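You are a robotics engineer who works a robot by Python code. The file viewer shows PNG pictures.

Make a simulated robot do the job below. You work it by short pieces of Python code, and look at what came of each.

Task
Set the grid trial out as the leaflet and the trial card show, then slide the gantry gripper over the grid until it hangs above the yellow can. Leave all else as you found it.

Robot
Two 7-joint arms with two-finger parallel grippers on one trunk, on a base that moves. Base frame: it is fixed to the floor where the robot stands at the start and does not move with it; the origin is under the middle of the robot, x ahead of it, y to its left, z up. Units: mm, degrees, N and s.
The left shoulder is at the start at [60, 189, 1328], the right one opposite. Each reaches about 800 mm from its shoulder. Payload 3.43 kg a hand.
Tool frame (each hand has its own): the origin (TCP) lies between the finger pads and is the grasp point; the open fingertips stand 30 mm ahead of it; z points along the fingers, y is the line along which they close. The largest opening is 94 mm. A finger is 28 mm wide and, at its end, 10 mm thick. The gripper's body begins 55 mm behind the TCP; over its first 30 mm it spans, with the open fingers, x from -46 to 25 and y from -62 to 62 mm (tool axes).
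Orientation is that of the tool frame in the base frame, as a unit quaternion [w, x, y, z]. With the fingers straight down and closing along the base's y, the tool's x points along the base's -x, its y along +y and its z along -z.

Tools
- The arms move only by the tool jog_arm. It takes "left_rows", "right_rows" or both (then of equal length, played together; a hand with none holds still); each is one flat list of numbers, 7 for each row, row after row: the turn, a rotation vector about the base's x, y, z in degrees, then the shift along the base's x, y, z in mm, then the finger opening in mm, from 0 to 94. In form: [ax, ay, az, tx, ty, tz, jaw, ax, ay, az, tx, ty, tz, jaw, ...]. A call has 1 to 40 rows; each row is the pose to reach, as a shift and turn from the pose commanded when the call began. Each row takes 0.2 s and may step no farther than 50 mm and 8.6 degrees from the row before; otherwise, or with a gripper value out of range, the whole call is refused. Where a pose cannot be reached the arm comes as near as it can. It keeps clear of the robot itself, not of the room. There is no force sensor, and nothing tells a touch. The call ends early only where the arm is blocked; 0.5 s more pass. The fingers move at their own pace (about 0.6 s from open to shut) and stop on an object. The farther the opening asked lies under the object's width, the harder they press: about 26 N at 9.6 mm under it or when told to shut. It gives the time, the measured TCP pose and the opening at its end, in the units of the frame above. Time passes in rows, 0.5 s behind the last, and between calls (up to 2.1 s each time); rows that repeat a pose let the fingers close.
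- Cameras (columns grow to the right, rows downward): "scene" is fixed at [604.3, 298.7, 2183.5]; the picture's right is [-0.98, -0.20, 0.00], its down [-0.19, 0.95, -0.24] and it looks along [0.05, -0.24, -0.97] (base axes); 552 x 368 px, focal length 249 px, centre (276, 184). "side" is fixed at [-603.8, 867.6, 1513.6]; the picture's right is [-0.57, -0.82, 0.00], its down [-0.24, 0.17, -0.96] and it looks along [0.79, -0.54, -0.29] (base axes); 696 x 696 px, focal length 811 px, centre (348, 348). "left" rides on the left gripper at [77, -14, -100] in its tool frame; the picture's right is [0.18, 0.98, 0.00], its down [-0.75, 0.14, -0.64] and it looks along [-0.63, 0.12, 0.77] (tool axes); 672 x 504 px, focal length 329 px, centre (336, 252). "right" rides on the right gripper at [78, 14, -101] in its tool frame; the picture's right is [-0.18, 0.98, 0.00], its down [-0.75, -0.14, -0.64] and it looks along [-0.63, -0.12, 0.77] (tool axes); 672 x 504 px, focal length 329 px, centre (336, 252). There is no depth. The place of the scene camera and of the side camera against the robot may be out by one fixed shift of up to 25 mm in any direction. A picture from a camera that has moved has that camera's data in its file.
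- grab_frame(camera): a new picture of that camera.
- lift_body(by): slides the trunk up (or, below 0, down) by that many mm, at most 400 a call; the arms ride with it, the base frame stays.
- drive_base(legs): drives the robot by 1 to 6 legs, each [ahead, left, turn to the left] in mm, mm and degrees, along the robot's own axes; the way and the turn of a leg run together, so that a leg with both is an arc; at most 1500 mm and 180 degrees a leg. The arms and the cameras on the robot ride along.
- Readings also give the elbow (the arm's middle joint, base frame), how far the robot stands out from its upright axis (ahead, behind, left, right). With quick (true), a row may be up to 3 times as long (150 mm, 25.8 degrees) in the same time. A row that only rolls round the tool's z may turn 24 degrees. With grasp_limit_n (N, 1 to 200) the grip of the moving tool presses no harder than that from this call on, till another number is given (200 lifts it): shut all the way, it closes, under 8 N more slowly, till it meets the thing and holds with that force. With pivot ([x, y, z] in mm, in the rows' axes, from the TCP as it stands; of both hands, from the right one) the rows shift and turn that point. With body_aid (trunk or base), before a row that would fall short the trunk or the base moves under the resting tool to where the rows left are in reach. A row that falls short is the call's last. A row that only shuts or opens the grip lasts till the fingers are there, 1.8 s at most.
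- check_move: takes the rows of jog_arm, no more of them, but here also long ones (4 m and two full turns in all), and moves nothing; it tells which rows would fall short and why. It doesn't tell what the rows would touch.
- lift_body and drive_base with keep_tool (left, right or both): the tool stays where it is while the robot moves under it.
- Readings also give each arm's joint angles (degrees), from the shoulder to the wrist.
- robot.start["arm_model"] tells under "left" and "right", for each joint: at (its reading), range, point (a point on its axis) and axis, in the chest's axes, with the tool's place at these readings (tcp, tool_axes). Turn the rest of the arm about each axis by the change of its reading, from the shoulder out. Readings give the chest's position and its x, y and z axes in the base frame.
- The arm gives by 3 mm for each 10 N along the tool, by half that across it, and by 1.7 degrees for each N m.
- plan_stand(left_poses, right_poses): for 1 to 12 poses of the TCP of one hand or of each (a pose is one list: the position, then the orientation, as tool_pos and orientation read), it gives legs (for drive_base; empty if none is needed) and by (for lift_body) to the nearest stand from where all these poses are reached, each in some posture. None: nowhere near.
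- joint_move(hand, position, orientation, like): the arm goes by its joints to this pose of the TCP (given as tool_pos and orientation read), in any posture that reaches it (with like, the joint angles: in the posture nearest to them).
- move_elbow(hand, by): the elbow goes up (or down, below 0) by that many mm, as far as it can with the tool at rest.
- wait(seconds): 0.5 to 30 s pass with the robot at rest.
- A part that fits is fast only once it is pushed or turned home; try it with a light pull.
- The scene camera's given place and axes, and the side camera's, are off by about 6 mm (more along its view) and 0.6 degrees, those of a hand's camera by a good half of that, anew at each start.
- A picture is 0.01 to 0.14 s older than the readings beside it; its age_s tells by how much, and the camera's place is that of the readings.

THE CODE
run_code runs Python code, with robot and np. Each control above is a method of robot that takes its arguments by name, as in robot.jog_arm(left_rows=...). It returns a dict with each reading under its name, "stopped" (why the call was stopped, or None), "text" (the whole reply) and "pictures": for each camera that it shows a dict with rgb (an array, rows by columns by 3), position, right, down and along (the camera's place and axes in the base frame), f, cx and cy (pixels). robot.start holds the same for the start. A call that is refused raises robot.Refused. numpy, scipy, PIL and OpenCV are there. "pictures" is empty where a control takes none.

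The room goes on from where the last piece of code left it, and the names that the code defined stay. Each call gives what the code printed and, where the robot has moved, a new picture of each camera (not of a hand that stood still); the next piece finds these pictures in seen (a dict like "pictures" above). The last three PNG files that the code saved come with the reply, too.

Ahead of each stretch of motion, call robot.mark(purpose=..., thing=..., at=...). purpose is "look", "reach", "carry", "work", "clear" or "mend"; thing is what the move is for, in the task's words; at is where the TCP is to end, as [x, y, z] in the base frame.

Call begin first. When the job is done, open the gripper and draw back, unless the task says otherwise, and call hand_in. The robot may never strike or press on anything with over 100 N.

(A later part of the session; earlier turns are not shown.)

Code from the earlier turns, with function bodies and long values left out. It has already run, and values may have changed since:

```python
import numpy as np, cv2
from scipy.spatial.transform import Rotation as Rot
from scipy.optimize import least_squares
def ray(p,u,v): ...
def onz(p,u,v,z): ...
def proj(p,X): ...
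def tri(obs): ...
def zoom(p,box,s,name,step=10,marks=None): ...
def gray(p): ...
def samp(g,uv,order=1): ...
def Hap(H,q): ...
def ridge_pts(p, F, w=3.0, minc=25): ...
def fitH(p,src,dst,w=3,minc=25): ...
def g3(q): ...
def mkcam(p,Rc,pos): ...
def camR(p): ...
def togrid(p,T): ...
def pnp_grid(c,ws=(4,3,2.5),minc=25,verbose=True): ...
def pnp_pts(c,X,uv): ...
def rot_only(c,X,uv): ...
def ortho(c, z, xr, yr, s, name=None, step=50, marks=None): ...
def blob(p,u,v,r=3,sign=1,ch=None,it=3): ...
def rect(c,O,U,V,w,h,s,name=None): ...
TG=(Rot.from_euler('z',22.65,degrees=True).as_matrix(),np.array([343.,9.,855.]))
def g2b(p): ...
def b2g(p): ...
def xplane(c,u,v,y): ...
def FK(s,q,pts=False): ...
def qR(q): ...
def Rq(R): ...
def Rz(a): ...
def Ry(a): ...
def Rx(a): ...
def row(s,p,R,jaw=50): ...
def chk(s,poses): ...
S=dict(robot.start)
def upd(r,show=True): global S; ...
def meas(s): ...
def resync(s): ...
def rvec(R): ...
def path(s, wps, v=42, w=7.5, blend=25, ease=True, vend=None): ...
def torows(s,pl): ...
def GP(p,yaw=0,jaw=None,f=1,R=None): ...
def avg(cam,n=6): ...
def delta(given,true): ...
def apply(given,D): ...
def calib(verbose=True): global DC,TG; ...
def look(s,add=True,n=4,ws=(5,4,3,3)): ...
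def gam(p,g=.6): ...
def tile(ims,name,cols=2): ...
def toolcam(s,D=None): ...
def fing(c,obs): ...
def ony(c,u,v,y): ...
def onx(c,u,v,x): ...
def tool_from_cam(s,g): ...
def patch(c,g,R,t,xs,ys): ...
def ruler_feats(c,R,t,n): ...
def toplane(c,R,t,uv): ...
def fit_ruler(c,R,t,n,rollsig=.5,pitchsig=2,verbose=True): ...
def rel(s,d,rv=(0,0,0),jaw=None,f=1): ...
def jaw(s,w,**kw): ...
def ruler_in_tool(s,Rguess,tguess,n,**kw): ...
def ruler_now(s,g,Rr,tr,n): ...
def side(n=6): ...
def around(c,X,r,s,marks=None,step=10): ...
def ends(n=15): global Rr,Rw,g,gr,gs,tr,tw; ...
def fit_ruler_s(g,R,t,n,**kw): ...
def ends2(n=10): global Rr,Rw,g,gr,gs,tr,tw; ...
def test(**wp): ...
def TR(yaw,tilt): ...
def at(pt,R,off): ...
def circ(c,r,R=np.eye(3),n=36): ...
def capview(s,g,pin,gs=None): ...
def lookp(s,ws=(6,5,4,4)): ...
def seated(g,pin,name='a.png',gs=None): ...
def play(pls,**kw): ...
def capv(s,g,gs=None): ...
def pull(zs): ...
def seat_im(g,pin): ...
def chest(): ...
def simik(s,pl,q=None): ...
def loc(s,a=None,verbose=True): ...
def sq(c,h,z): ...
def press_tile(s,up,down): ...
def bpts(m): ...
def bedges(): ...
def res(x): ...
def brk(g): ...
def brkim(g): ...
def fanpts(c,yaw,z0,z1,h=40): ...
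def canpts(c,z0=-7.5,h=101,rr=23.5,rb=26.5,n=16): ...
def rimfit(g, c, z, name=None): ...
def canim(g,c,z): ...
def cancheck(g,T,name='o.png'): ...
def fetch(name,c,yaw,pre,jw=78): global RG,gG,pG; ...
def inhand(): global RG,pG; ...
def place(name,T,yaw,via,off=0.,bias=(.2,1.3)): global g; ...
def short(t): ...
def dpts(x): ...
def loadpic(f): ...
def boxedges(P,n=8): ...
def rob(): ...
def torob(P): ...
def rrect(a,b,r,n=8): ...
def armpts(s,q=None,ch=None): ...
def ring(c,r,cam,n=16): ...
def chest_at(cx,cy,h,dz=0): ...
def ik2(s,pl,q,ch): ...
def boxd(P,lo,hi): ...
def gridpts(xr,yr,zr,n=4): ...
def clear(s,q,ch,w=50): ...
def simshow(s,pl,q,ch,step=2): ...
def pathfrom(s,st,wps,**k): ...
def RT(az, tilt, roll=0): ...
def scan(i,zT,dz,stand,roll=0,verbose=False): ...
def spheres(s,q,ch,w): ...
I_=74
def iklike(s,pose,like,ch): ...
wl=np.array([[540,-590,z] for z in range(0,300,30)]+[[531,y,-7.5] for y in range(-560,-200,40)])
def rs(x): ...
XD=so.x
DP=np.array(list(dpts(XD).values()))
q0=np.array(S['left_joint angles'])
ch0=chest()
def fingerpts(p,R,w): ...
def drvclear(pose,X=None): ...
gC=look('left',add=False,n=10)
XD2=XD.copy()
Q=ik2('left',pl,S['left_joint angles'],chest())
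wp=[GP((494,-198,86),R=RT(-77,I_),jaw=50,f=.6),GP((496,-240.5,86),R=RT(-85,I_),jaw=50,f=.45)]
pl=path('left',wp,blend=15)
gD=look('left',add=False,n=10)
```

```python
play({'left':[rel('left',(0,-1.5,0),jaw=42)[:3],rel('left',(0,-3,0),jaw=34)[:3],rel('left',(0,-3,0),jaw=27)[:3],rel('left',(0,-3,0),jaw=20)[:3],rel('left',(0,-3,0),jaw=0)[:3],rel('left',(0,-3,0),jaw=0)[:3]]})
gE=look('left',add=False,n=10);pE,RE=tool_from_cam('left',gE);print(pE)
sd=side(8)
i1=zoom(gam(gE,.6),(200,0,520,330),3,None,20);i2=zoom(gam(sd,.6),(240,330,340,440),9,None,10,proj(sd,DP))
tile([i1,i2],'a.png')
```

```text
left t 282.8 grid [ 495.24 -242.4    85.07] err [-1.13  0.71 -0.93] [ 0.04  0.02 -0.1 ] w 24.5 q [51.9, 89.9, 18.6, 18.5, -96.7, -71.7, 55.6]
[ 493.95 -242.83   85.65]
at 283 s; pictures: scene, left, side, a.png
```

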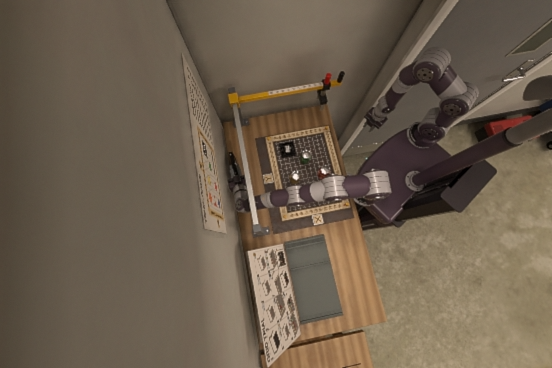

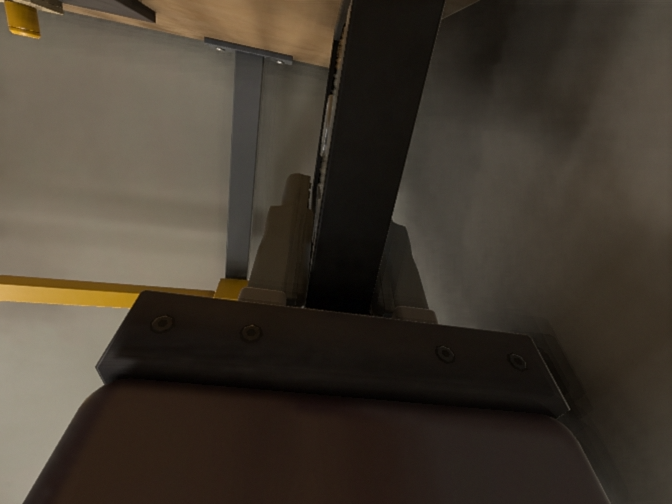

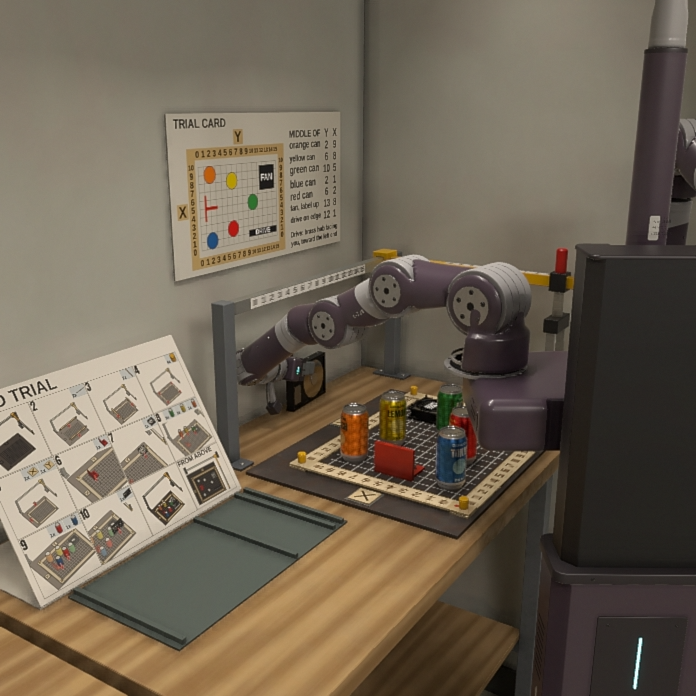

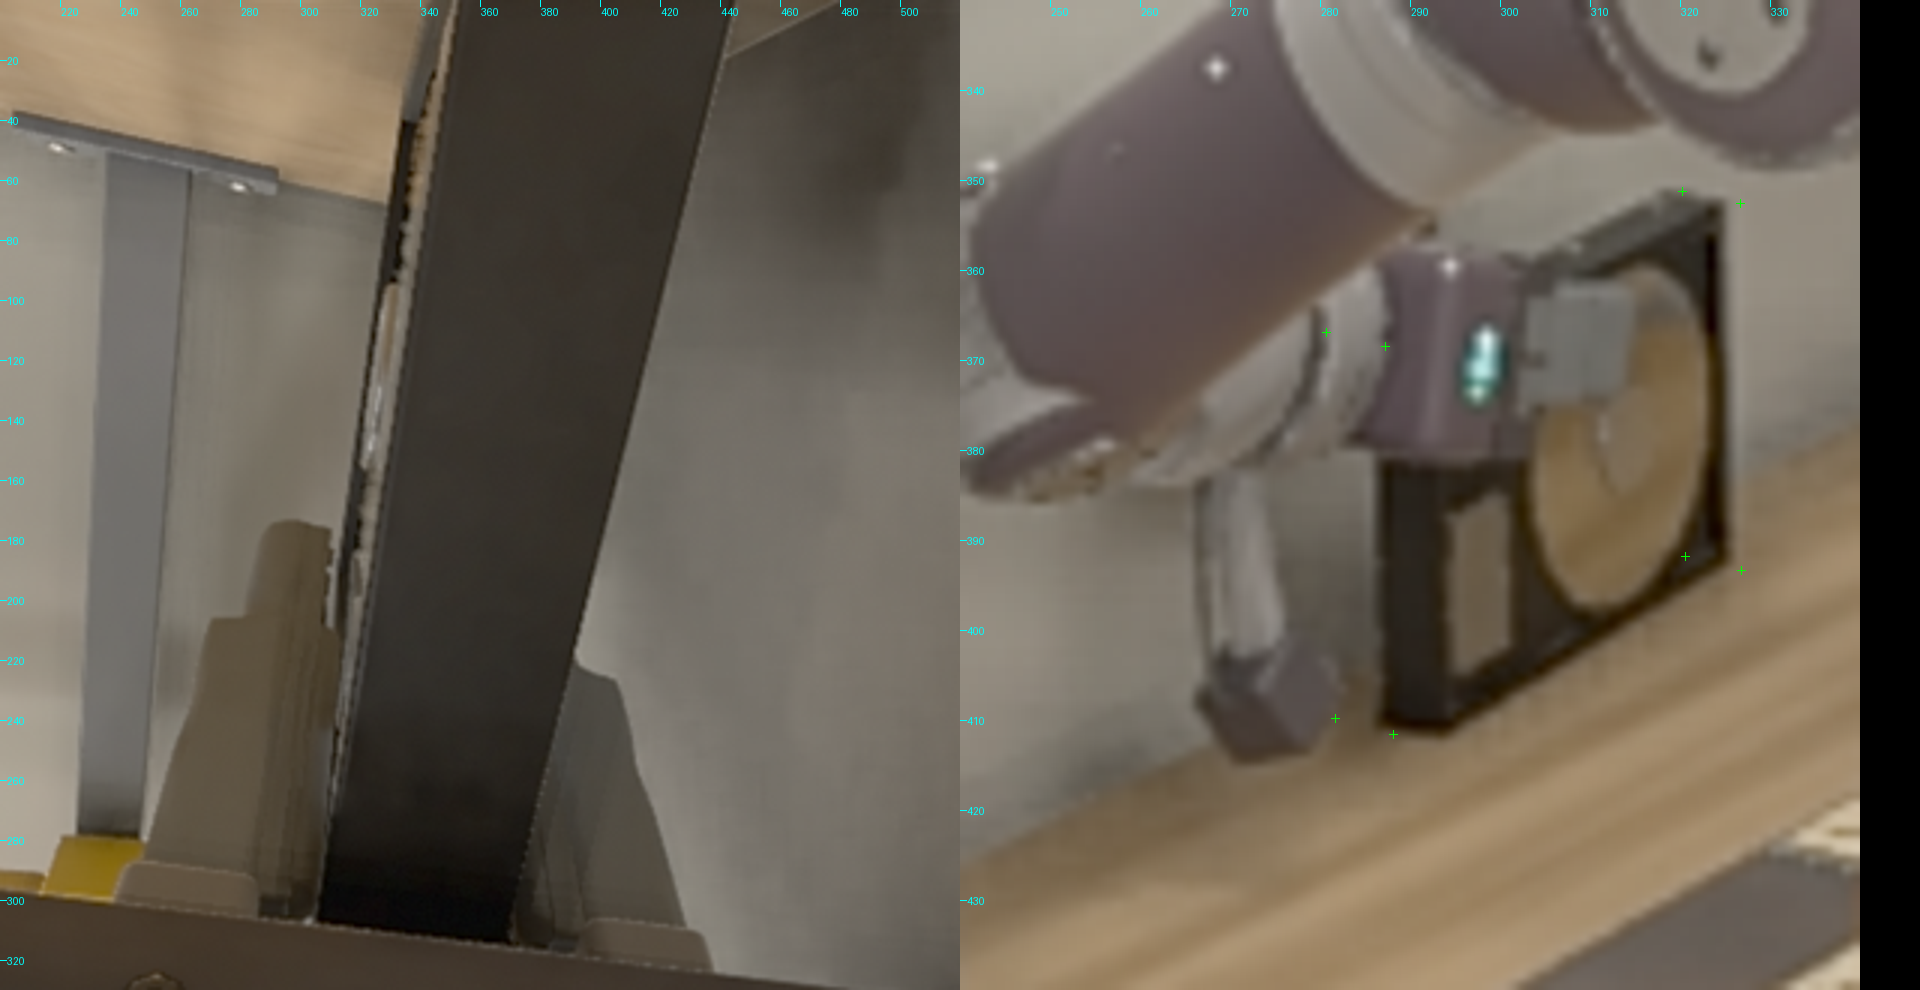

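```python
def dpts6(x,dims=None):
    L,H,Tk=XD[3:] if dims is None else dims
    R=Rot.from_rotvec(np.radians(x[3:6])).as_matrix()
    return {(a,b,c):R@[a*Tk/2,b*L/2,(c-.5)*H]+x[:3] for a in(-1,1) for b in(-1,1) for c in(0,1)}
def linres(c,A,B,uv):
    a,b=proj(c,A),proj(c,B);d=(b-a)/np.linalg.norm(b-a);return (np.array(uv)-a)@np.array([-d[1],d[0]])
pts=[(sd,(-1,1,0),(293.5,412)),(sd,(1,1,0),(286.7,410.8)),(sd,(-1,-1,0),(325.3,391.6)),(sd,(-1,-1,1),(324.6,352.2)),(sd,(1,-1,1),(318.8,350.6))]
lns=[(gE,(-1,1,0),(-1,1,1),(352,0)),(gE,(-1,1,0),(-1,1,1),(306,305)),(gE,(1,1,0),(1,1,1),(444,0)),(gE,(1,1,0),(1,1,1),(370,314)),(gE,(-1,-1,0),(-1,-1,1),(333.6,40)),(gE,(-1,-1,0),(-1,-1,1),(313,180))]
def rs(x):
    P=dpts6(x);return np.r_[np.concatenate([proj(c,P[k])-uv for c,k,uv in pts])*2,[linres(c,P[a],P[b],uv) for c,a,b,uv in lns]]
so=least_squares(rs,[495,-270,43,0,0,3]);X6=so.x;print(X6,so.fun.round(1))
for k,v in dpts6(X6).items(): print(k,v.round(1),'tool',(RE.T@(v-pE)).round(1))
print(robot.grab_frame(camera='left').get('left_width'))
```

```text
[ 495.43 -270.1    44.15   -0.35    0.67    4.99] [ 0.9  0.4  0.2  0.1  1.1  1.2  0.9 -1.5 -1.3 -0.3 -0.5  0.1  1.2 -0.8 -0.6  1. ]
(-1, -1, 0) [ 491.9 -343.6   -5.9] tool [ 60.2 -10.5 121.7]
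(-1, -1, 1) [ 493.1 -342.9   95.2] tool [-36.8  -9.3  93.1]
(-1, 1, 0) [ 479.3 -198.9   -6.7] tool [101.2 -10.9 -17.7]
(-1, 1, 1) [ 480.4 -198.2   94.4] tool [  4.2  -9.7 -46.2]
(1, -1, 0) [ 510.4 -342.    -6.1] tool [ 60.4   8.1 121.7]
(1, -1, 1) [ 511.6 -341.3   95. ] tool [-36.6   9.2  93.1]
(1, 1, 0) [ 497.8 -197.3   -6.9] tool [101.4   7.7 -17.7]
(1, 1, 1) [ 498.9 -196.6   94.2] tool [  4.4   8.9 -46.2]
None
at 283 s; pictures: none, as the robot has not moved
```

```python
wp=[GP((492,-243.5,93),R=RT(-85,I_),jaw=0,f=.25),GP((440,-256,95),R=RT(-88,I_),jaw=0,f=.5),GP((400,-266,100),R=RT(-90,I_),jaw=0,f=.5)]
pl=path('left',wp,blend=15)
Q=ik2('left',pl,S['left_joint angles'],chest())
print([int(clear('left',Q[k,:7],chest(),25)['rail']) for k in range(len(pl))])
robot.mark(purpose="carry",thing="drive",at=g2b((339,-270,93.5)).tolist())
play({'left':pl})
gF=look('left',add=False,n=10);pF_,RF_=tool_from_cam('left',gF);print(pF_)
DT={k:RE.T@(v-pE) for k,v in dpts6(X6).items()}
Dn=np.array([pF_+RF_@v for v in DT.values()]);print(Dn.round(1))
sd=side(8)
i1=zoom(gam(gF,.6),(200,0,500,330),2.7,None,20,proj(gF,Dn));i2=zoom(gam(sd,.6),(280,335,380,440),9,None,10,proj(sd,Dn))
tile([i1,i2],'a.png')
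```

```text
[28, 25, 25, 29, 35, 42, 45]
left t 284.7 grid [ 399.2  -265.85  101.77] err [-0.8  -0.18  1.77] [-0.19  0.11  0.12] w 24.5 q [48.2, 59.2, 51.1, 33.6, -91.7, -71.5, 37.8]
[ 398.26 -266.22  100.71]
[[ 387.4 -366.6    9.4]
 [ 389.  -365.9  110.5]
 [ 387.  -221.4    8.3]
 [ 388.6 -220.6  109.4]
 [ 406.  -366.6    9.1]
 [ 407.6 -365.8  110.2]
 [ 405.6 -221.3    8. ]
 [ 407.2 -220.6  109.1]]
at 285 s; pictures: scene, left, side, a.png
```

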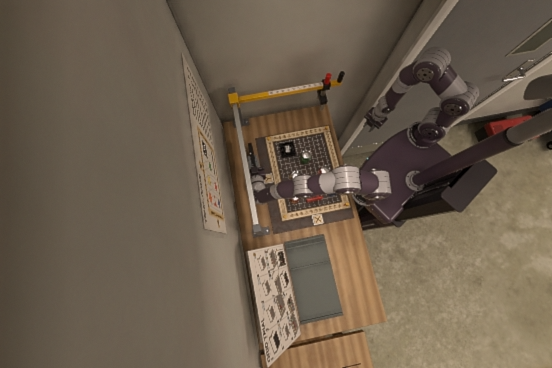

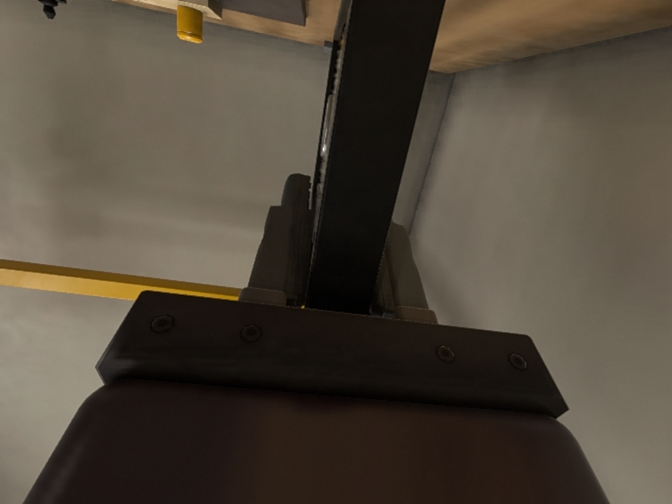

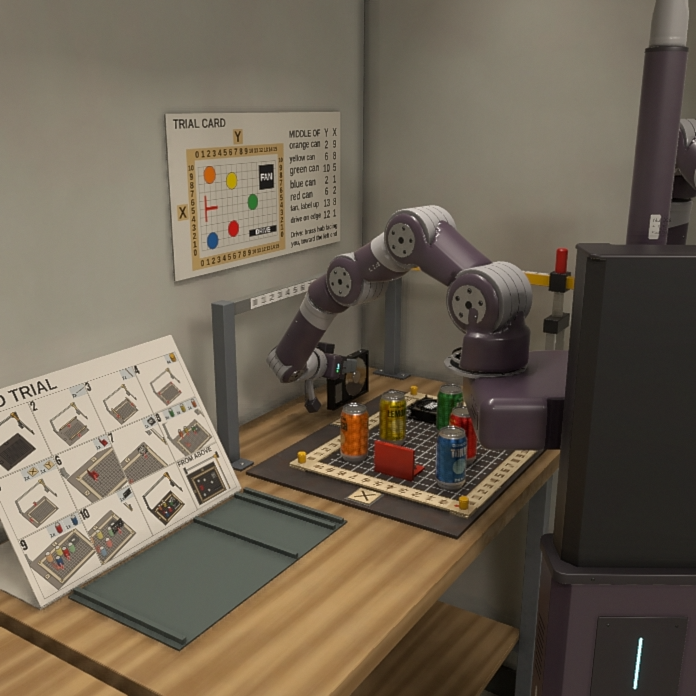

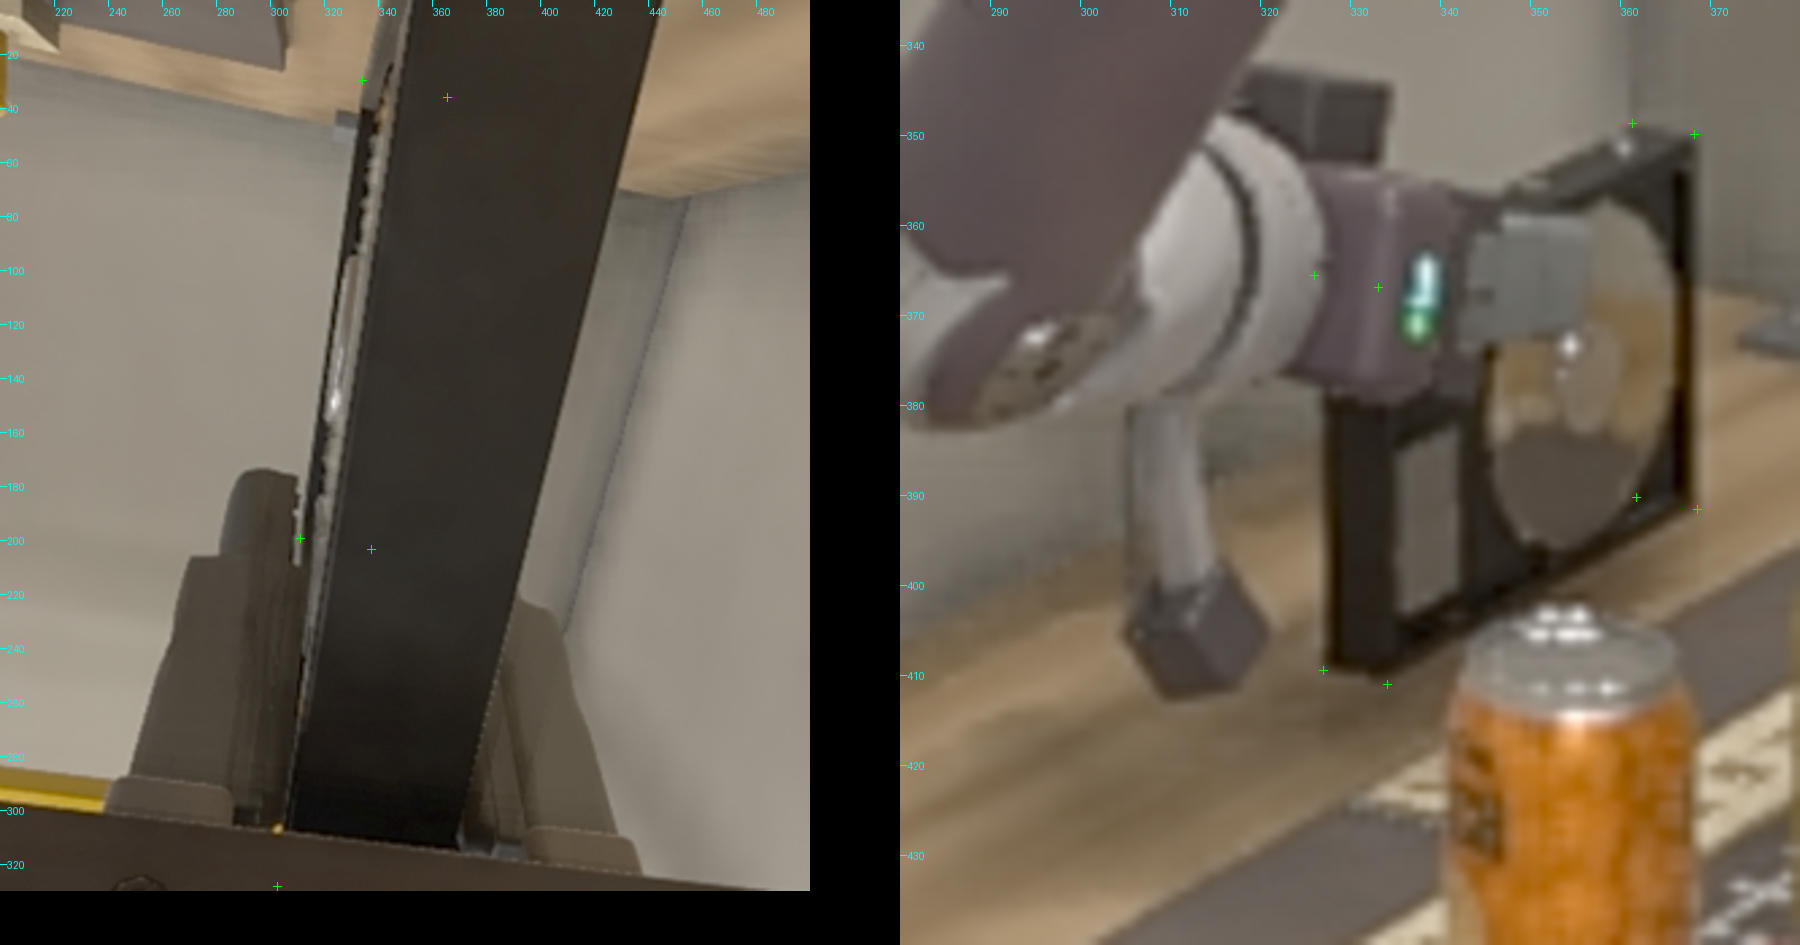

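```python
ch0=chest();q0=np.array(S['left_joint angles'])
def clear2(q,ch,w,dbox):
    d=clear('left',q,ch,w);o=spheres('left',q,ch,w);d['drive']=(boxd(o[:,:3],*dbox)-o[:,3]).min();return d
def jpath(qa,qb,ch,dbox,n=17,w=45):
    o=[]
    for t in np.linspace(0,1,n):
        q=qa+t*(qb-qa);p,R,P=armpts('left',q,ch);o.append((p,clear2(q,ch,w,dbox)))
    P=np.array([x[0] for x in o])
    return 'sag %d'%(min(P[0,2],P[-1,2])-P[:,2].min()),'xmax %d'%P[:,0].max(),{a:int(min(x[1][a] for x in o)) for a in o[0][1]}
for yc in(-300,-87):
    dbox=((329,yc-73,0),(349,yc+73,102))
    pl=path('left',[GP((339,-266,108),R=RT(-90,I_),jaw=0),GP((339,yc+27,100),R=RT(-90,I_),jaw=0),GP((339,yc+27,93),R=RT(-90,I_),jaw=0)])
    qs=ik2('left',pl,q0,ch0)[-1,:7];print('yc',yc,qs.round(),{a:int(b) for a,b in clear('left',qs,ch0,45).items()})
    for st in (((339,yc+35,150),RT(-90,60)),((320,yc+40,175),RT(-90,50)),((300,yc+40,190),RT(-80,45))):
        qa=ik2('left',pathfrom('left',pl[-1],[GP((339,yc+27,135),R=RT(-90,I_),jaw=45),GP(st[0],R=st[1],jaw=45)]),qs,ch0)[-1,:7]
        for tg in((339,yc,160),(310,yc+15,175),(280,yc+30,185)):
            qb=iklike('left',GP(tg,-90),[20 if yc<-200 else 45,45,15,85,0,40,-55],ch0)
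            e=np.linalg.norm(armpts('left',qb,ch0)[0]-tg)
            print(st[0],qa.round(),tg,qb.round(),round(e),*jpath(qa,qb,ch0,dbox))
```

```text
yc -300 [ 45.  48.  64.  42. -86. -70.  27.] {'rail': 89, 'post': 123, 'wall': 154, 'floor': 14, 'gantry': 259, 'cans': 51}
(339, -265, 150) [ 44.  28.  64.  56. -96. -57.  38.] (339, -300, 160) [ 19.  50.   8.  73.  -0.  49. -51.] 0 sag 0 xmax 482 {'rail': -20, 'post': 136, 'wall': 12, 'floor': 105, 'gantry': 146, 'cans': 71, 'drive': 18}
(339, -265, 150) [ 44.  28.  64.  56. -96. -57.  38.] (310, -285, 175) [ 19.  42.  11.  82.  -0.  45. -51.] 0 sag 0 xmax 462 {'rail': -10, 'post': 136, 'wall': 32, 'floor': 105, 'gantry': 160, 'cans': 71, 'drive': 19}
(339, -265, 150) [ 44.  28.  64.  56. -96. -57.  38.] (280, -270, 185) [ 18.  35.  13.  90.  -0.  41. -50.] 0 sag 0 xmax 444 {'rail': 0, 'post': 136, 'wall': 51, 'floor': 105, 'gantry': 174, 'cans': 71, 'drive': 20}
(320, -260, 175) [  41.   17.   63.   66. -104.  -49.   46.] (339, -300, 160) [ 19.  50.   8.  73.  -0.  49. -51.] 0 sag 1 xmax 468 {'rail': -21, 'post': 158, 'wall': 27, 'floor': 123, 'gantry': 146, 'cans': 81, 'drive': 23}
(320, -260, 175) [  41.   17.   63.   66. -104.  -49.   46.] (310, -285, 175) [ 19.  42.  11.  82.  -0.  45. -51.] 0 sag 2 xmax 446 {'rail': -2, 'post': 158, 'wall': 48, 'floor': 134, 'gantry': 160, 'cans': 81, 'drive': 33}
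(320, -260, 175) [  41.   17.   63.   66. -104.  -49.   46.] (280, -270, 185) [ 18.  35.  13.  90.  -0.  41. -50.] 0 sag 0 xmax 426 {'rail': 0, 'post': 158, 'wall': 69, 'floor': 142, 'gantry': 174, 'cans': 81, 'drive': 40}
(300, -260, 190) [ 36.   6.  63.  78. -97. -37.  49.] (339, -300, 160) [ 19.  50.   8.  73.  -0.  49. -51.] 0 sag 0 xmax 437 {'rail': 0, 'post': 193, 'wall': 57, 'floor': 127, 'gantry': 146, 'cans': 89, 'drive': 25}
(300, -260, 190) [ 36.   6.  63.  78. -97. -37.  49.] (310, -285, 175) [ 19.  42.  11.  82.  -0.  45. -51.] 0 sag 0 xmax 415 {'rail': 0, 'post': 195, 'wall': 79, 'floor': 140, 'gantry': 160, 'cans': 89, 'drive': 38}
(300, -260, 190) [ 36.   6.  63.  78. -97. -37.  49.] (280, -270, 185) [ 18.  35.  13.  90.  -0.  41. -50.] 0 sag 1 xmax 394 {'rail': 5, 'post': 197, 'wall': 101, 'floor': 147, 'gantry': 174, 'cans': 89, 'drive': 45}
yc -87 [  76.   50.   61.   42. -113.  -83.   26.] {'rail': 96, 'post': 33, 'wall': 155, 'floor': 14, 'gantry': 437, 'cans': 46}
(339, -52, 150) [  74.   28.   65.   54. -120.  -73.   33.] (339, -87, 160) [ 44.  32.  17.  97.  -0.  33. -76.] 0 sag 0 xmax 499 {'rail': -27, 'post': -22, 'wall': -5, 'floor': 105, 'gantry': 358, 'cans': 55, 'drive': 18}
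(339, -52, 150) [  74.   28.   65.   54. -120.  -73.   33.] (310, -72, 175) [ 45.  26.  19. 105.  -0.  31. -77.] 0 sag 0 xmax 485 {'rail': -22, 'post': -22, 'wall': 9, 'floor': 105, 'gantry': 373, 'cans': 48, 'drive': 19}
(339, -52, 150) [  74.   28.   65.   54. -120.  -73.   33.] (280, -57, 185) [ 46.  20.  20. 112.  -0.  28. -78.] 0 sag 0 xmax 471 {'rail': -13, 'post': -12, 'wall': 22, 'floor': 105, 'gantry': 387, 'cans': 52, 'drive': 21}
(320, -47, 175) [  73.   14.   67.   64. -125.  -66.   38.] (339, -87, 160) [ 44.  32.  17.  97.  -0.  33. -76.] 0 sag 1 xmax 480 {'rail': -26, 'post': -13, 'wall': 14, 'floor': 122, 'gantry': 358, 'cans': 53, 'drive': 22}
(320, -47, 175) [  73.   14.   67.   64. -125.  -66.   38.] (310, -72, 175) [ 45.  26.  19. 105.  -0.  31. -77.] 0 sag 2 xmax 464 {'rail': -11, 'post': 0, 'wall': 29, 'floor': 135, 'gantry': 373, 'cans': 48, 'drive': 33}
(320, -47, 175) [  73.   14.   67.   64. -125.  -66.   38.] (280, -57, 185) [ 46.  20.  20. 112.  -0.  28. -78.] 0 sag 0 xmax 449 {'rail': 0, 'post': 10, 'wall': 44, 'floor': 144, 'gantry': 387, 'cans': 52, 'drive': 42}
(300, -47, 190) [  72.    1.   70.   77. -121.  -56.   41.] (339, -87, 160) [ 44.  32.  17.  97.  -0.  33. -76.] 0 sag 0 xmax 447 {'rail': 0, 'post': 28, 'wall': 46, 'floor': 127, 'gantry': 358, 'cans': 58, 'drive': 25}
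(300, -47, 190) [  72.    1.   70.   77. -121.  -56.   41.] (310, -72, 175) [ 45.  26.  19. 105.  -0.  31. -77.] 0 sag 0 xmax 431 {'rail': 0, 'post': 31, 'wall': 63, 'floor': 139, 'gantry': 373, 'cans': 48, 'drive': 37}
(300, -47, 190) [  72.    1.   70.   77. -121.  -56.   41.] (280, -57, 185) [ 46.  20.  20. 112.  -0.  28. -78.] 0 sag 1 xmax 414 {'rail': 0, 'post': 36, 'wall': 80, 'floor': 148, 'gantry': 387, 'cans': 52, 'drive': 46}
at 285 s; pictures: none, as the robot has not moved
```

```python
yc=-300;dbox=((329,yc-73,0),(349,yc+73,102))
pl=path('left',[GP((339,-266,108),R=RT(-90,I_),jaw=0),GP((339,yc+27,100),R=RT(-90,I_),jaw=0),GP((339,yc+27,93),R=RT(-90,I_),jaw=0)])
qs=ik2('left',pl,q0,ch0)[-1,:7]
for st in (((339,yc+32,145),RT(-90,68)),((315,yc+35,165),RT(-90,58)),((295,yc+35,180),RT(-90,48))):
    qa=ik2('left',pathfrom('left',pl[-1],[GP((339,yc+27,135),R=RT(-90,I_),jaw=45),GP(st[0],R=st[1],jaw=45)]),qs,ch0)[-1,:7]
    for tg in((250,-235,175),(220,-215,175),(190,-190,180)):
        qb=iklike('left',GP(tg,-90),[20,25,20,100,0,25,-55],ch0)
        e=np.linalg.norm(armpts('left',qb,ch0)[0]-tg)
        print(st[0],qa.round(),tg,qb.round(),round(e),*jpath(qa,qb,ch0,dbox))
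```

```text
(339, -268, 145) [ 45.  33.  66.  52. -90. -65.  32.] (250, -235, 175) [ 19.  28.  20.  99.  -0.  33. -51.] 0 sag 0 xmax 426 {'rail': 16, 'post': 126, 'wall': 69, 'floor': 80, 'gantry': 210, 'cans': 59, 'drive': 11}
(339, -268, 145) [ 45.  33.  66.  52. -90. -65.  32.] (220, -215, 175) [ 18.  22.  22. 107.  -0.  29. -50.] 0 sag 0 xmax 408 {'rail': 24, 'post': 126, 'wall': 86, 'floor': 80, 'gantry': 219, 'cans': 43, 'drive': 9}
(339, -268, 145) [ 45.  33.  66.  52. -90. -65.  32.] (190, -190, 180) [ 18.  16.  24. 115.  -0.  25. -50.] 0 sag 0 xmax 394 {'rail': 31, 'post': 126, 'wall': 101, 'floor': 80, 'gantry': 218, 'cans': 36, 'drive': 13}
(315, -265, 165) [ 42.  20.  67.  63. -95. -55.  37.] (250, -235, 175) [ 19.  28.  20.  99.  -0.  33. -51.] 0 sag 0 xmax 401 {'rail': 15, 'post': 150, 'wall': 94, 'floor': 124, 'gantry': 210, 'cans': 59, 'drive': 22}
(315, -265, 165) [ 42.  20.  67.  63. -95. -55.  37.] (220, -215, 175) [ 18.  22.  22. 107.  -0.  29. -50.] 0 sag 0 xmax 382 {'rail': 29, 'post': 150, 'wall': 113, 'floor': 124, 'gantry': 216, 'cans': 43, 'drive': 22}
(315, -265, 165) [ 42.  20.  67.  63. -95. -55.  37.] (190, -190, 180) [ 18.  16.  24. 115.  -0.  25. -50.] 0 sag 0 xmax 367 {'rail': 39, 'post': 150, 'wall': 129, 'floor': 125, 'gantry': 216, 'cans': 36, 'drive': 27}
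(295, -265, 180) [  38.   11.   64.   71. -102.  -46.   46.] (250, -235, 175) [ 19.  28.  20.  99.  -0.  33. -51.] 0 sag 2 xmax 382 {'rail': 21, 'post': 180, 'wall': 114, 'floor': 134, 'gantry': 210, 'cans': 59, 'drive': 34}
(295, -265, 180) [  38.   11.   64.   71. -102.  -46.   46.] (220, -215, 175) [ 18.  22.  22. 107.  -0.  29. -50.] 0 sag 2 xmax 362 {'rail': 36, 'post': 180, 'wall': 134, 'floor': 134, 'gantry': 211, 'cans': 43, 'drive': 35}
(295, -265, 180) [  38.   11.   64.   71. -102.  -46.   46.] (190, -190, 180) [ 18.  16.  24. 115.  -0.  25. -50.] 0 sag 3 xmax 344 {'rail': 50, 'post': 180, 'wall': 152, 'floor': 137, 'gantry': 211, 'cans': 39, 'drive': 42}
at 285 s; pictures: none, as the robot has not moved
```

```python
wp=[GP((385,-270,106),R=RT(-90,I_),jaw=0,f=.5),GP((340.5,-273,106),R=RT(-90,I_),jaw=0,f=.5),GP((340.5,-273,92),R=RT(-90,I_),jaw=0,f=.18)]
robot.mark(purpose="carry",thing="drive",at=g2b((340.5,-273,92)).tolist())
play({'left':path('left',wp,blend=15)})
gF=look('left',add=False,n=10);pF_,RF_=tool_from_cam('left',gF);print(pF_)
Dn=np.array([pF_+RF_@v for v in DT.values()]);print(Dn.round(1))
sd=side(8)
i1=zoom(gam(gF,.6),(100,0,500,330),2.3,None,20,proj(gF,Dn));i2=zoom(gam(sd,.6),(305,335,405,440),9,None,10,proj(sd,Dn))
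tile([i1,i2],'a.png')
```

```text
left t 286.3 grid [ 339.26 -271.86   96.37] err [-1.58  0.57  4.37] [-0.04 -0.07 -0.03] w 24.5 q [45.8, 48.2, 63.3, 42.4, -86.2, -70.3, 27.0]
[ 338.63 -272.05   94.18]
[[ 328.  -372.4    2.8]
 [ 329.3 -371.7  103.9]
 [ 327.7 -227.1    1.8]
 [ 328.9 -226.4  102.9]
 [ 346.6 -372.3    2.5]
 [ 347.9 -371.7  103.6]
 [ 346.3 -227.1    1.6]
 [ 347.5 -226.4  102.7]]
at 286 s; pictures: scene, left, side, a.png
```

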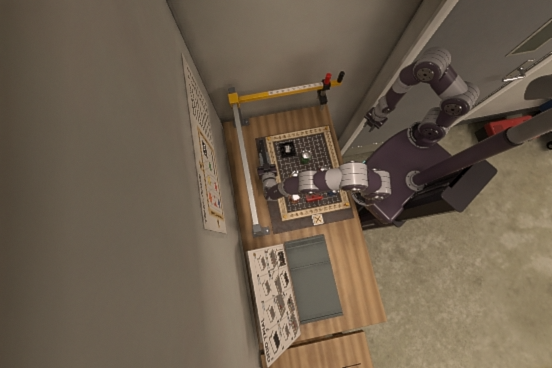

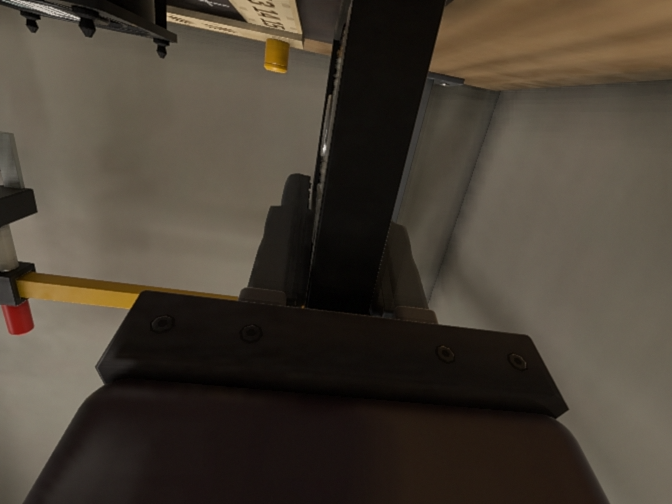

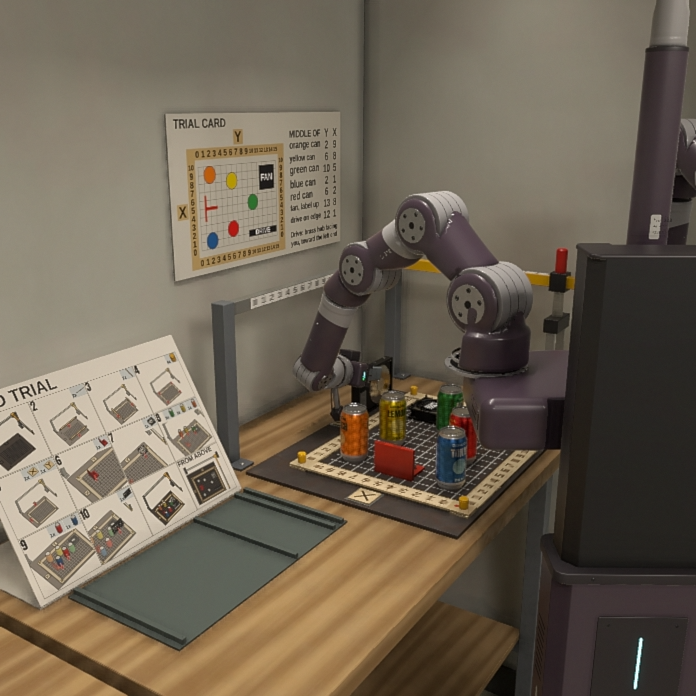

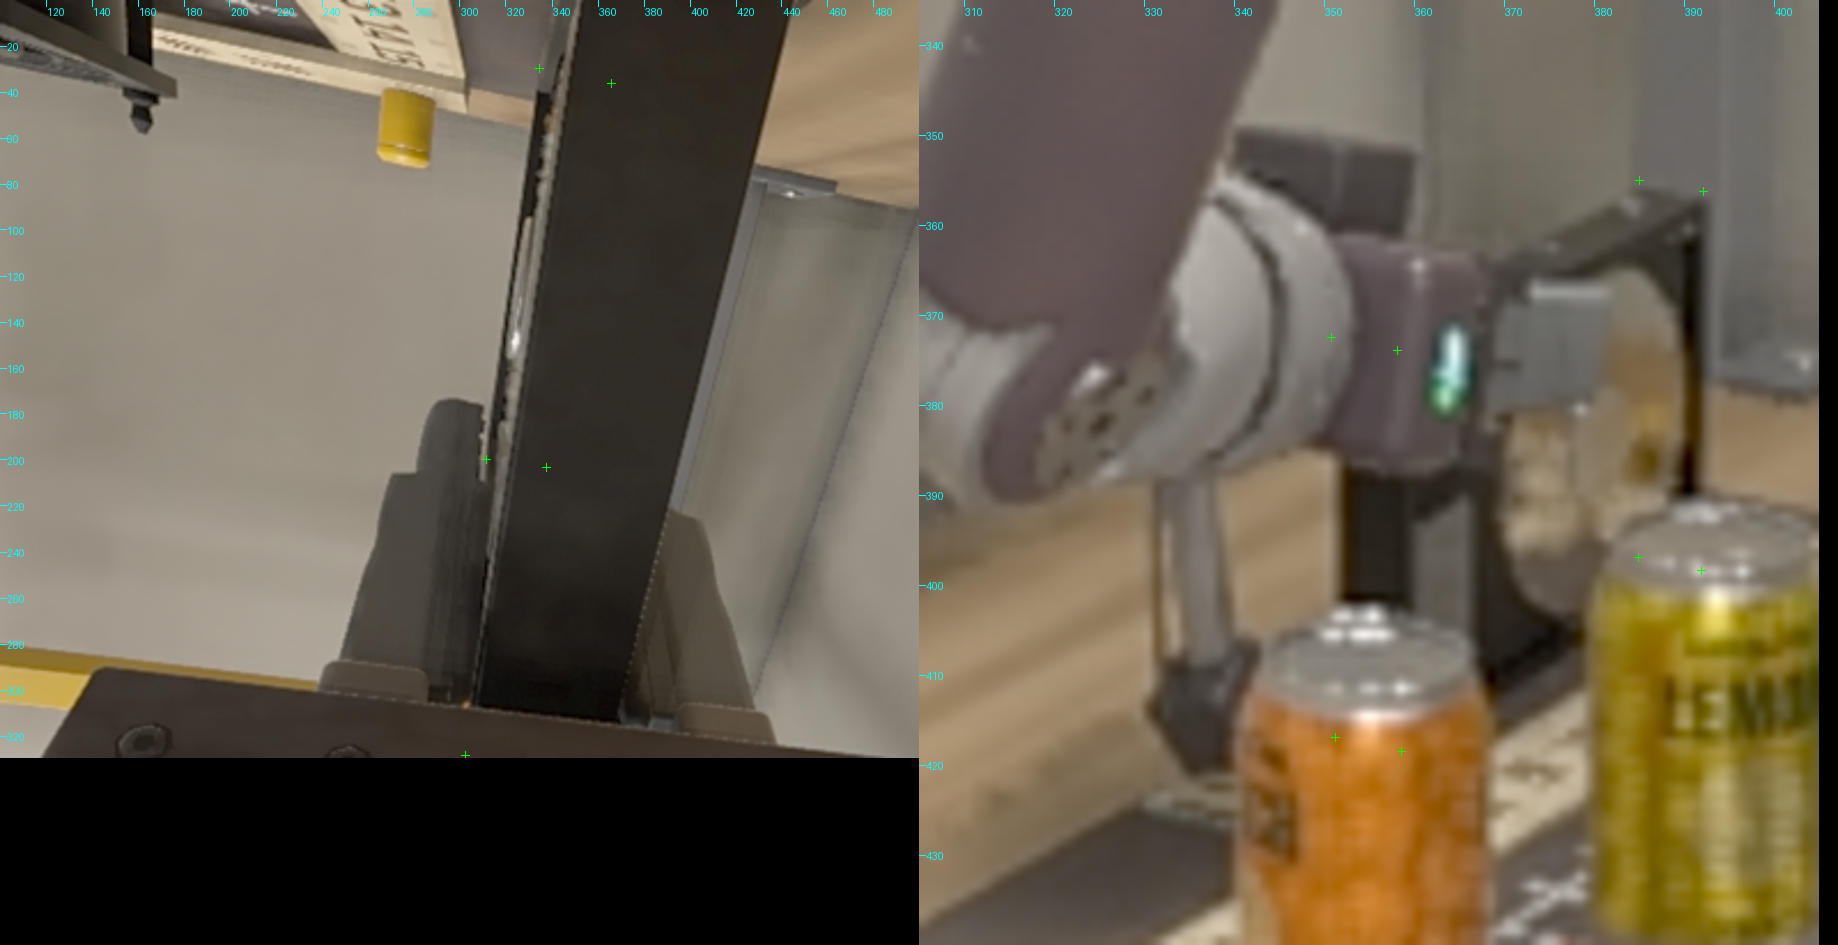

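```python
robot.mark(purpose="clear",thing="drive",at=g2b((300,-265,180)).tolist())
play({'left':[rel('left',(-.5,0,-1),jaw=0)[:3],rel('left',(-.5,0,-1),jaw=29)[:3],rel('left',(-.5,0,-1),jaw=36)[:3],rel('left',(-.5,0,-1),jaw=50)[:3]]})
gF=look('left',add=False,n=10);print(tool_from_cam('left',gF)[0])
sd=side(8)
i1=zoom(gam(gF,.6),(100,0,500,330),2.3,None,20,proj(gF,Dn));i2=zoom(gam(sd,.6),(305,335,405,440),9,None,10,proj(sd,Dn))
tile([i1,i2],'a.png')
```

```text
left t 287.5 grid [ 339.12 -272.45   92.47] err [-1.02  0.17  1.47] [0.08 0.24 0.07] w 50.4 q [45.7, 48.5, 63.2, 42.4, -86.2, -70.2, 27.1]
[ 337.83 -272.85   92.59]
at 287 s; pictures: scene, left, side, a.png
```

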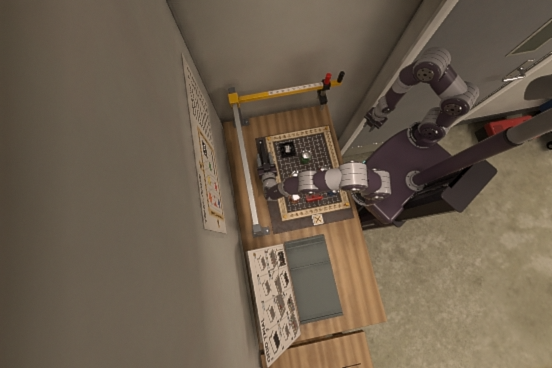

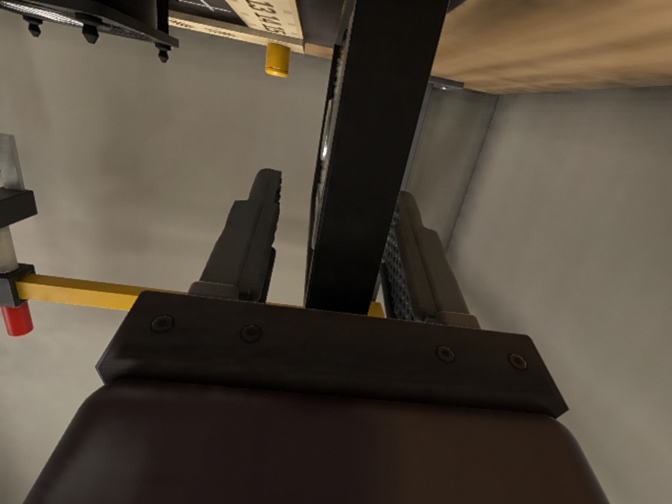

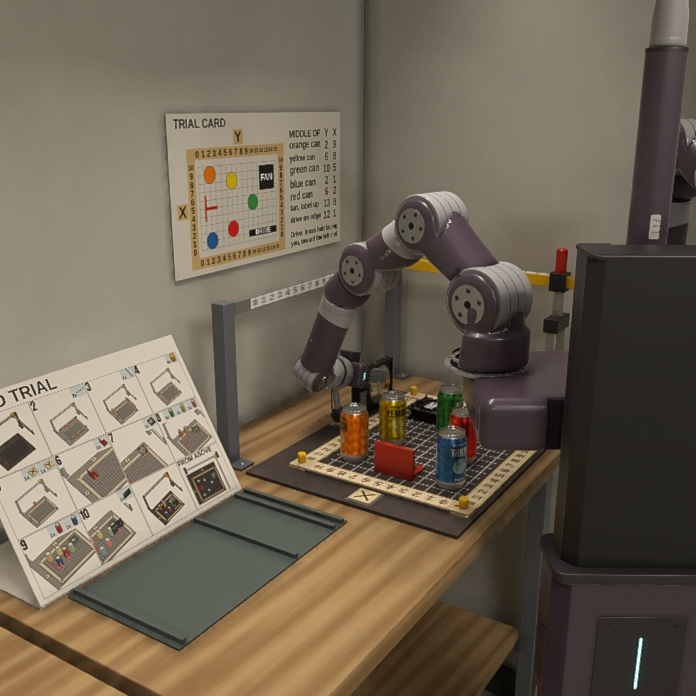

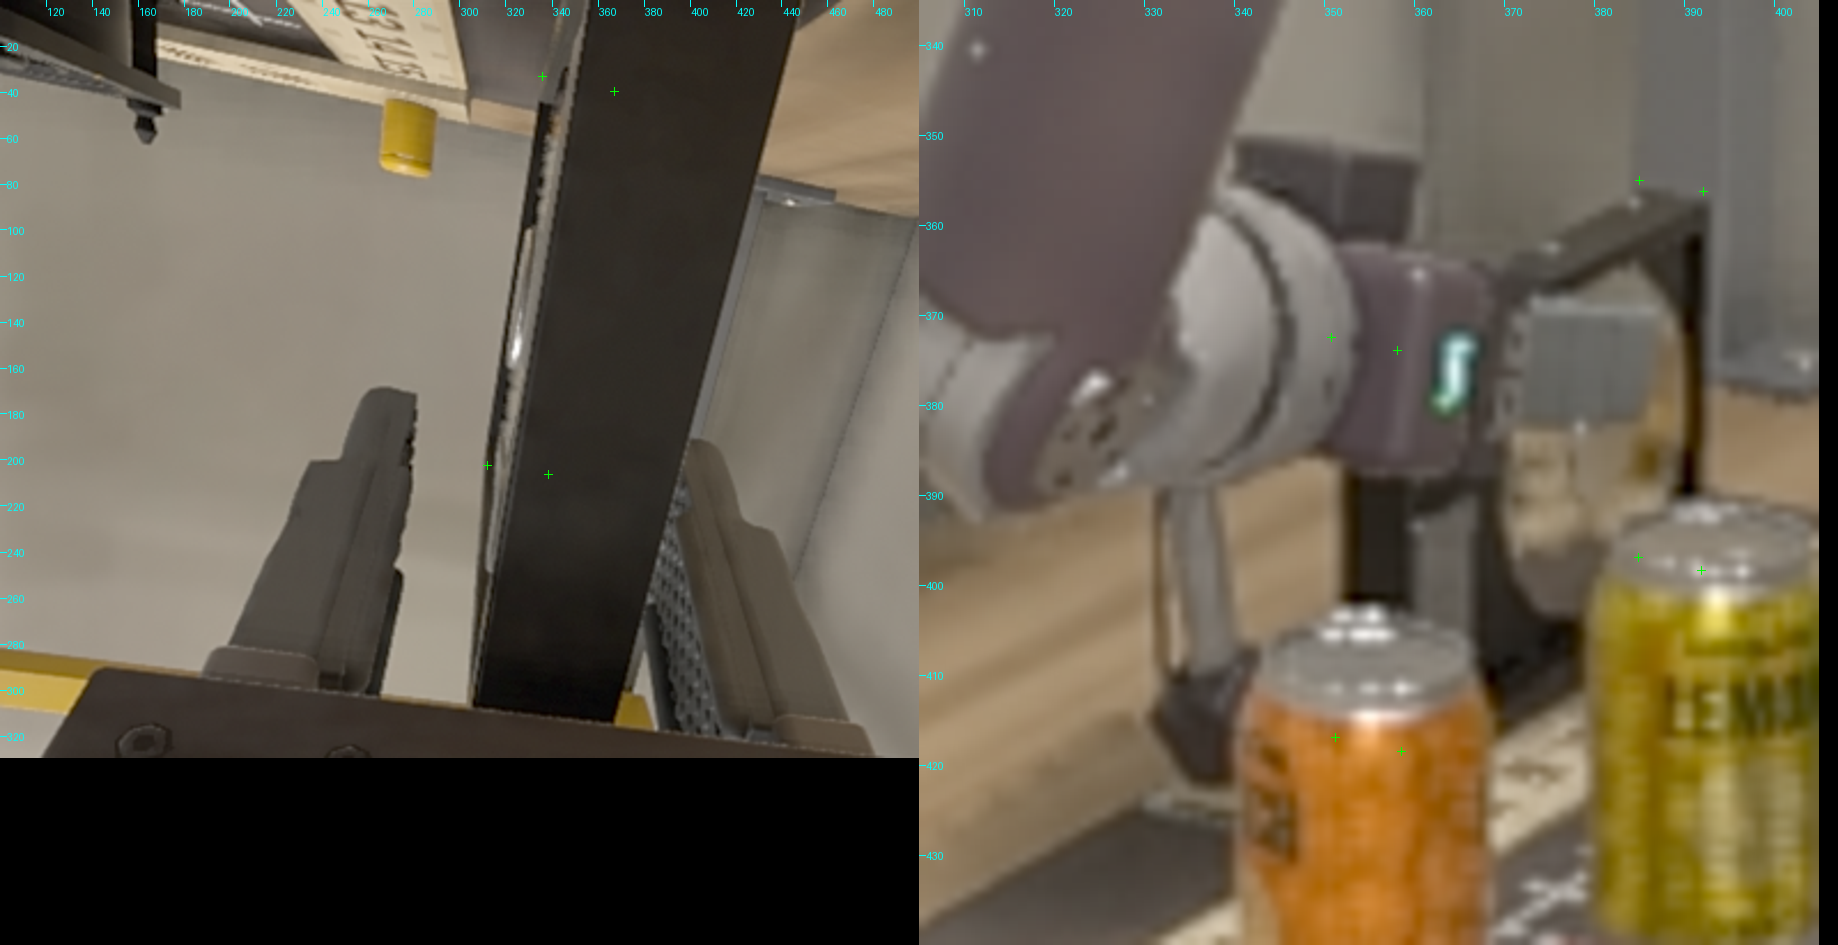

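```python
wp=[GP((339,-269,138),R=RT(-90,72),jaw=50,f=.8),GP((298,-263,184),R=RT(-90,52),jaw=50)]
pl=path('left',wp,blend=15)
Q=ik2('left',pl,S['left_joint angles'],chest())
for k in range(len(pl)): print(b2g(pl[k][0]).round(),Q[k].round(),{a:int(b) for a,b in clear2(Q[k,:7],chest(),50,dbox).items()})
play({'left':pl})
qa=np.array(S['left_joint angles']);ch0=chest()
for tg in((235,-225,185),(215,-215,185)):
    qb=iklike('left',GP(tg,-90),[20,25,20,100,0,25,-55],ch0);print(tg,qb.round(),*jpath(qa,qb,ch0,dbox,w=50))
```

```text
[ 340. -272.  103.] [ 46.  46.  64.  44. -86. -70.  27.   0.] {'rail': 86, 'post': 122, 'wall': 154, 'floor': 24, 'gantry': 253, 'cans': 58, 'drive': 13}
[ 338. -270.  129.] [ 46.  38.  65.  49. -88. -68.  29.   0.] {'rail': 67, 'post': 122, 'wall': 155, 'floor': 55, 'gantry': 238, 'cans': 71, 'drive': 15}
[ 329. -268.  149.] [ 45.  30.  67.  55. -90. -64.  31.   0.] {'rail': 50, 'post': 130, 'wall': 164, 'floor': 86, 'gantry': 230, 'cans': 63, 'drive': 22}
[ 316. -266.  164.] [ 43.  21.  67.  62. -93. -58.  35.   0.] {'rail': 52, 'post': 144, 'wall': 177, 'floor': 117, 'gantry': 226, 'cans': 59, 'drive': 34}
[ 303. -264.  178.] [ 41.  14.  66.  68. -97. -52.  39.   0.] {'rail': 65, 'post': 161, 'wall': 190, 'floor': 147, 'gantry': 222, 'cans': 68, 'drive': 47}
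[ 298. -263.  184.] [  40.   12.   65.   71. -100.  -49.   42.    0.] {'rail': 69, 'post': 169, 'wall': 195, 'floor': 154, 'gantry': 221, 'cans': 76, 'drive': 52}
left t 289.7 grid [ 296.33 -260.71  183.78] err [-2.43  1.46 -0.22] [ 0.08 -0.14  0.1 ] w 50.4 q [40.6, 10.1, 68.4, 68.2, -100.5, -49.8, 43.0]
(235, -225, 185) [ 19.  24.  20. 103.  -0.  33. -50.] sag 2 xmax 380 {'rail': 20, 'post': 166, 'wall': 113, 'floor': 140, 'gantry': 211, 'cans': 58, 'drive': 39}
(215, -215, 185) [ 18.  20.  22. 108.  -0.  30. -50.] sag 2 xmax 367 {'rail': 31, 'post': 166, 'wall': 126, 'floor': 140, 'gantry': 211, 'cans': 51, 'drive': 40}
at 290 s; pictures: scene, left, side
```

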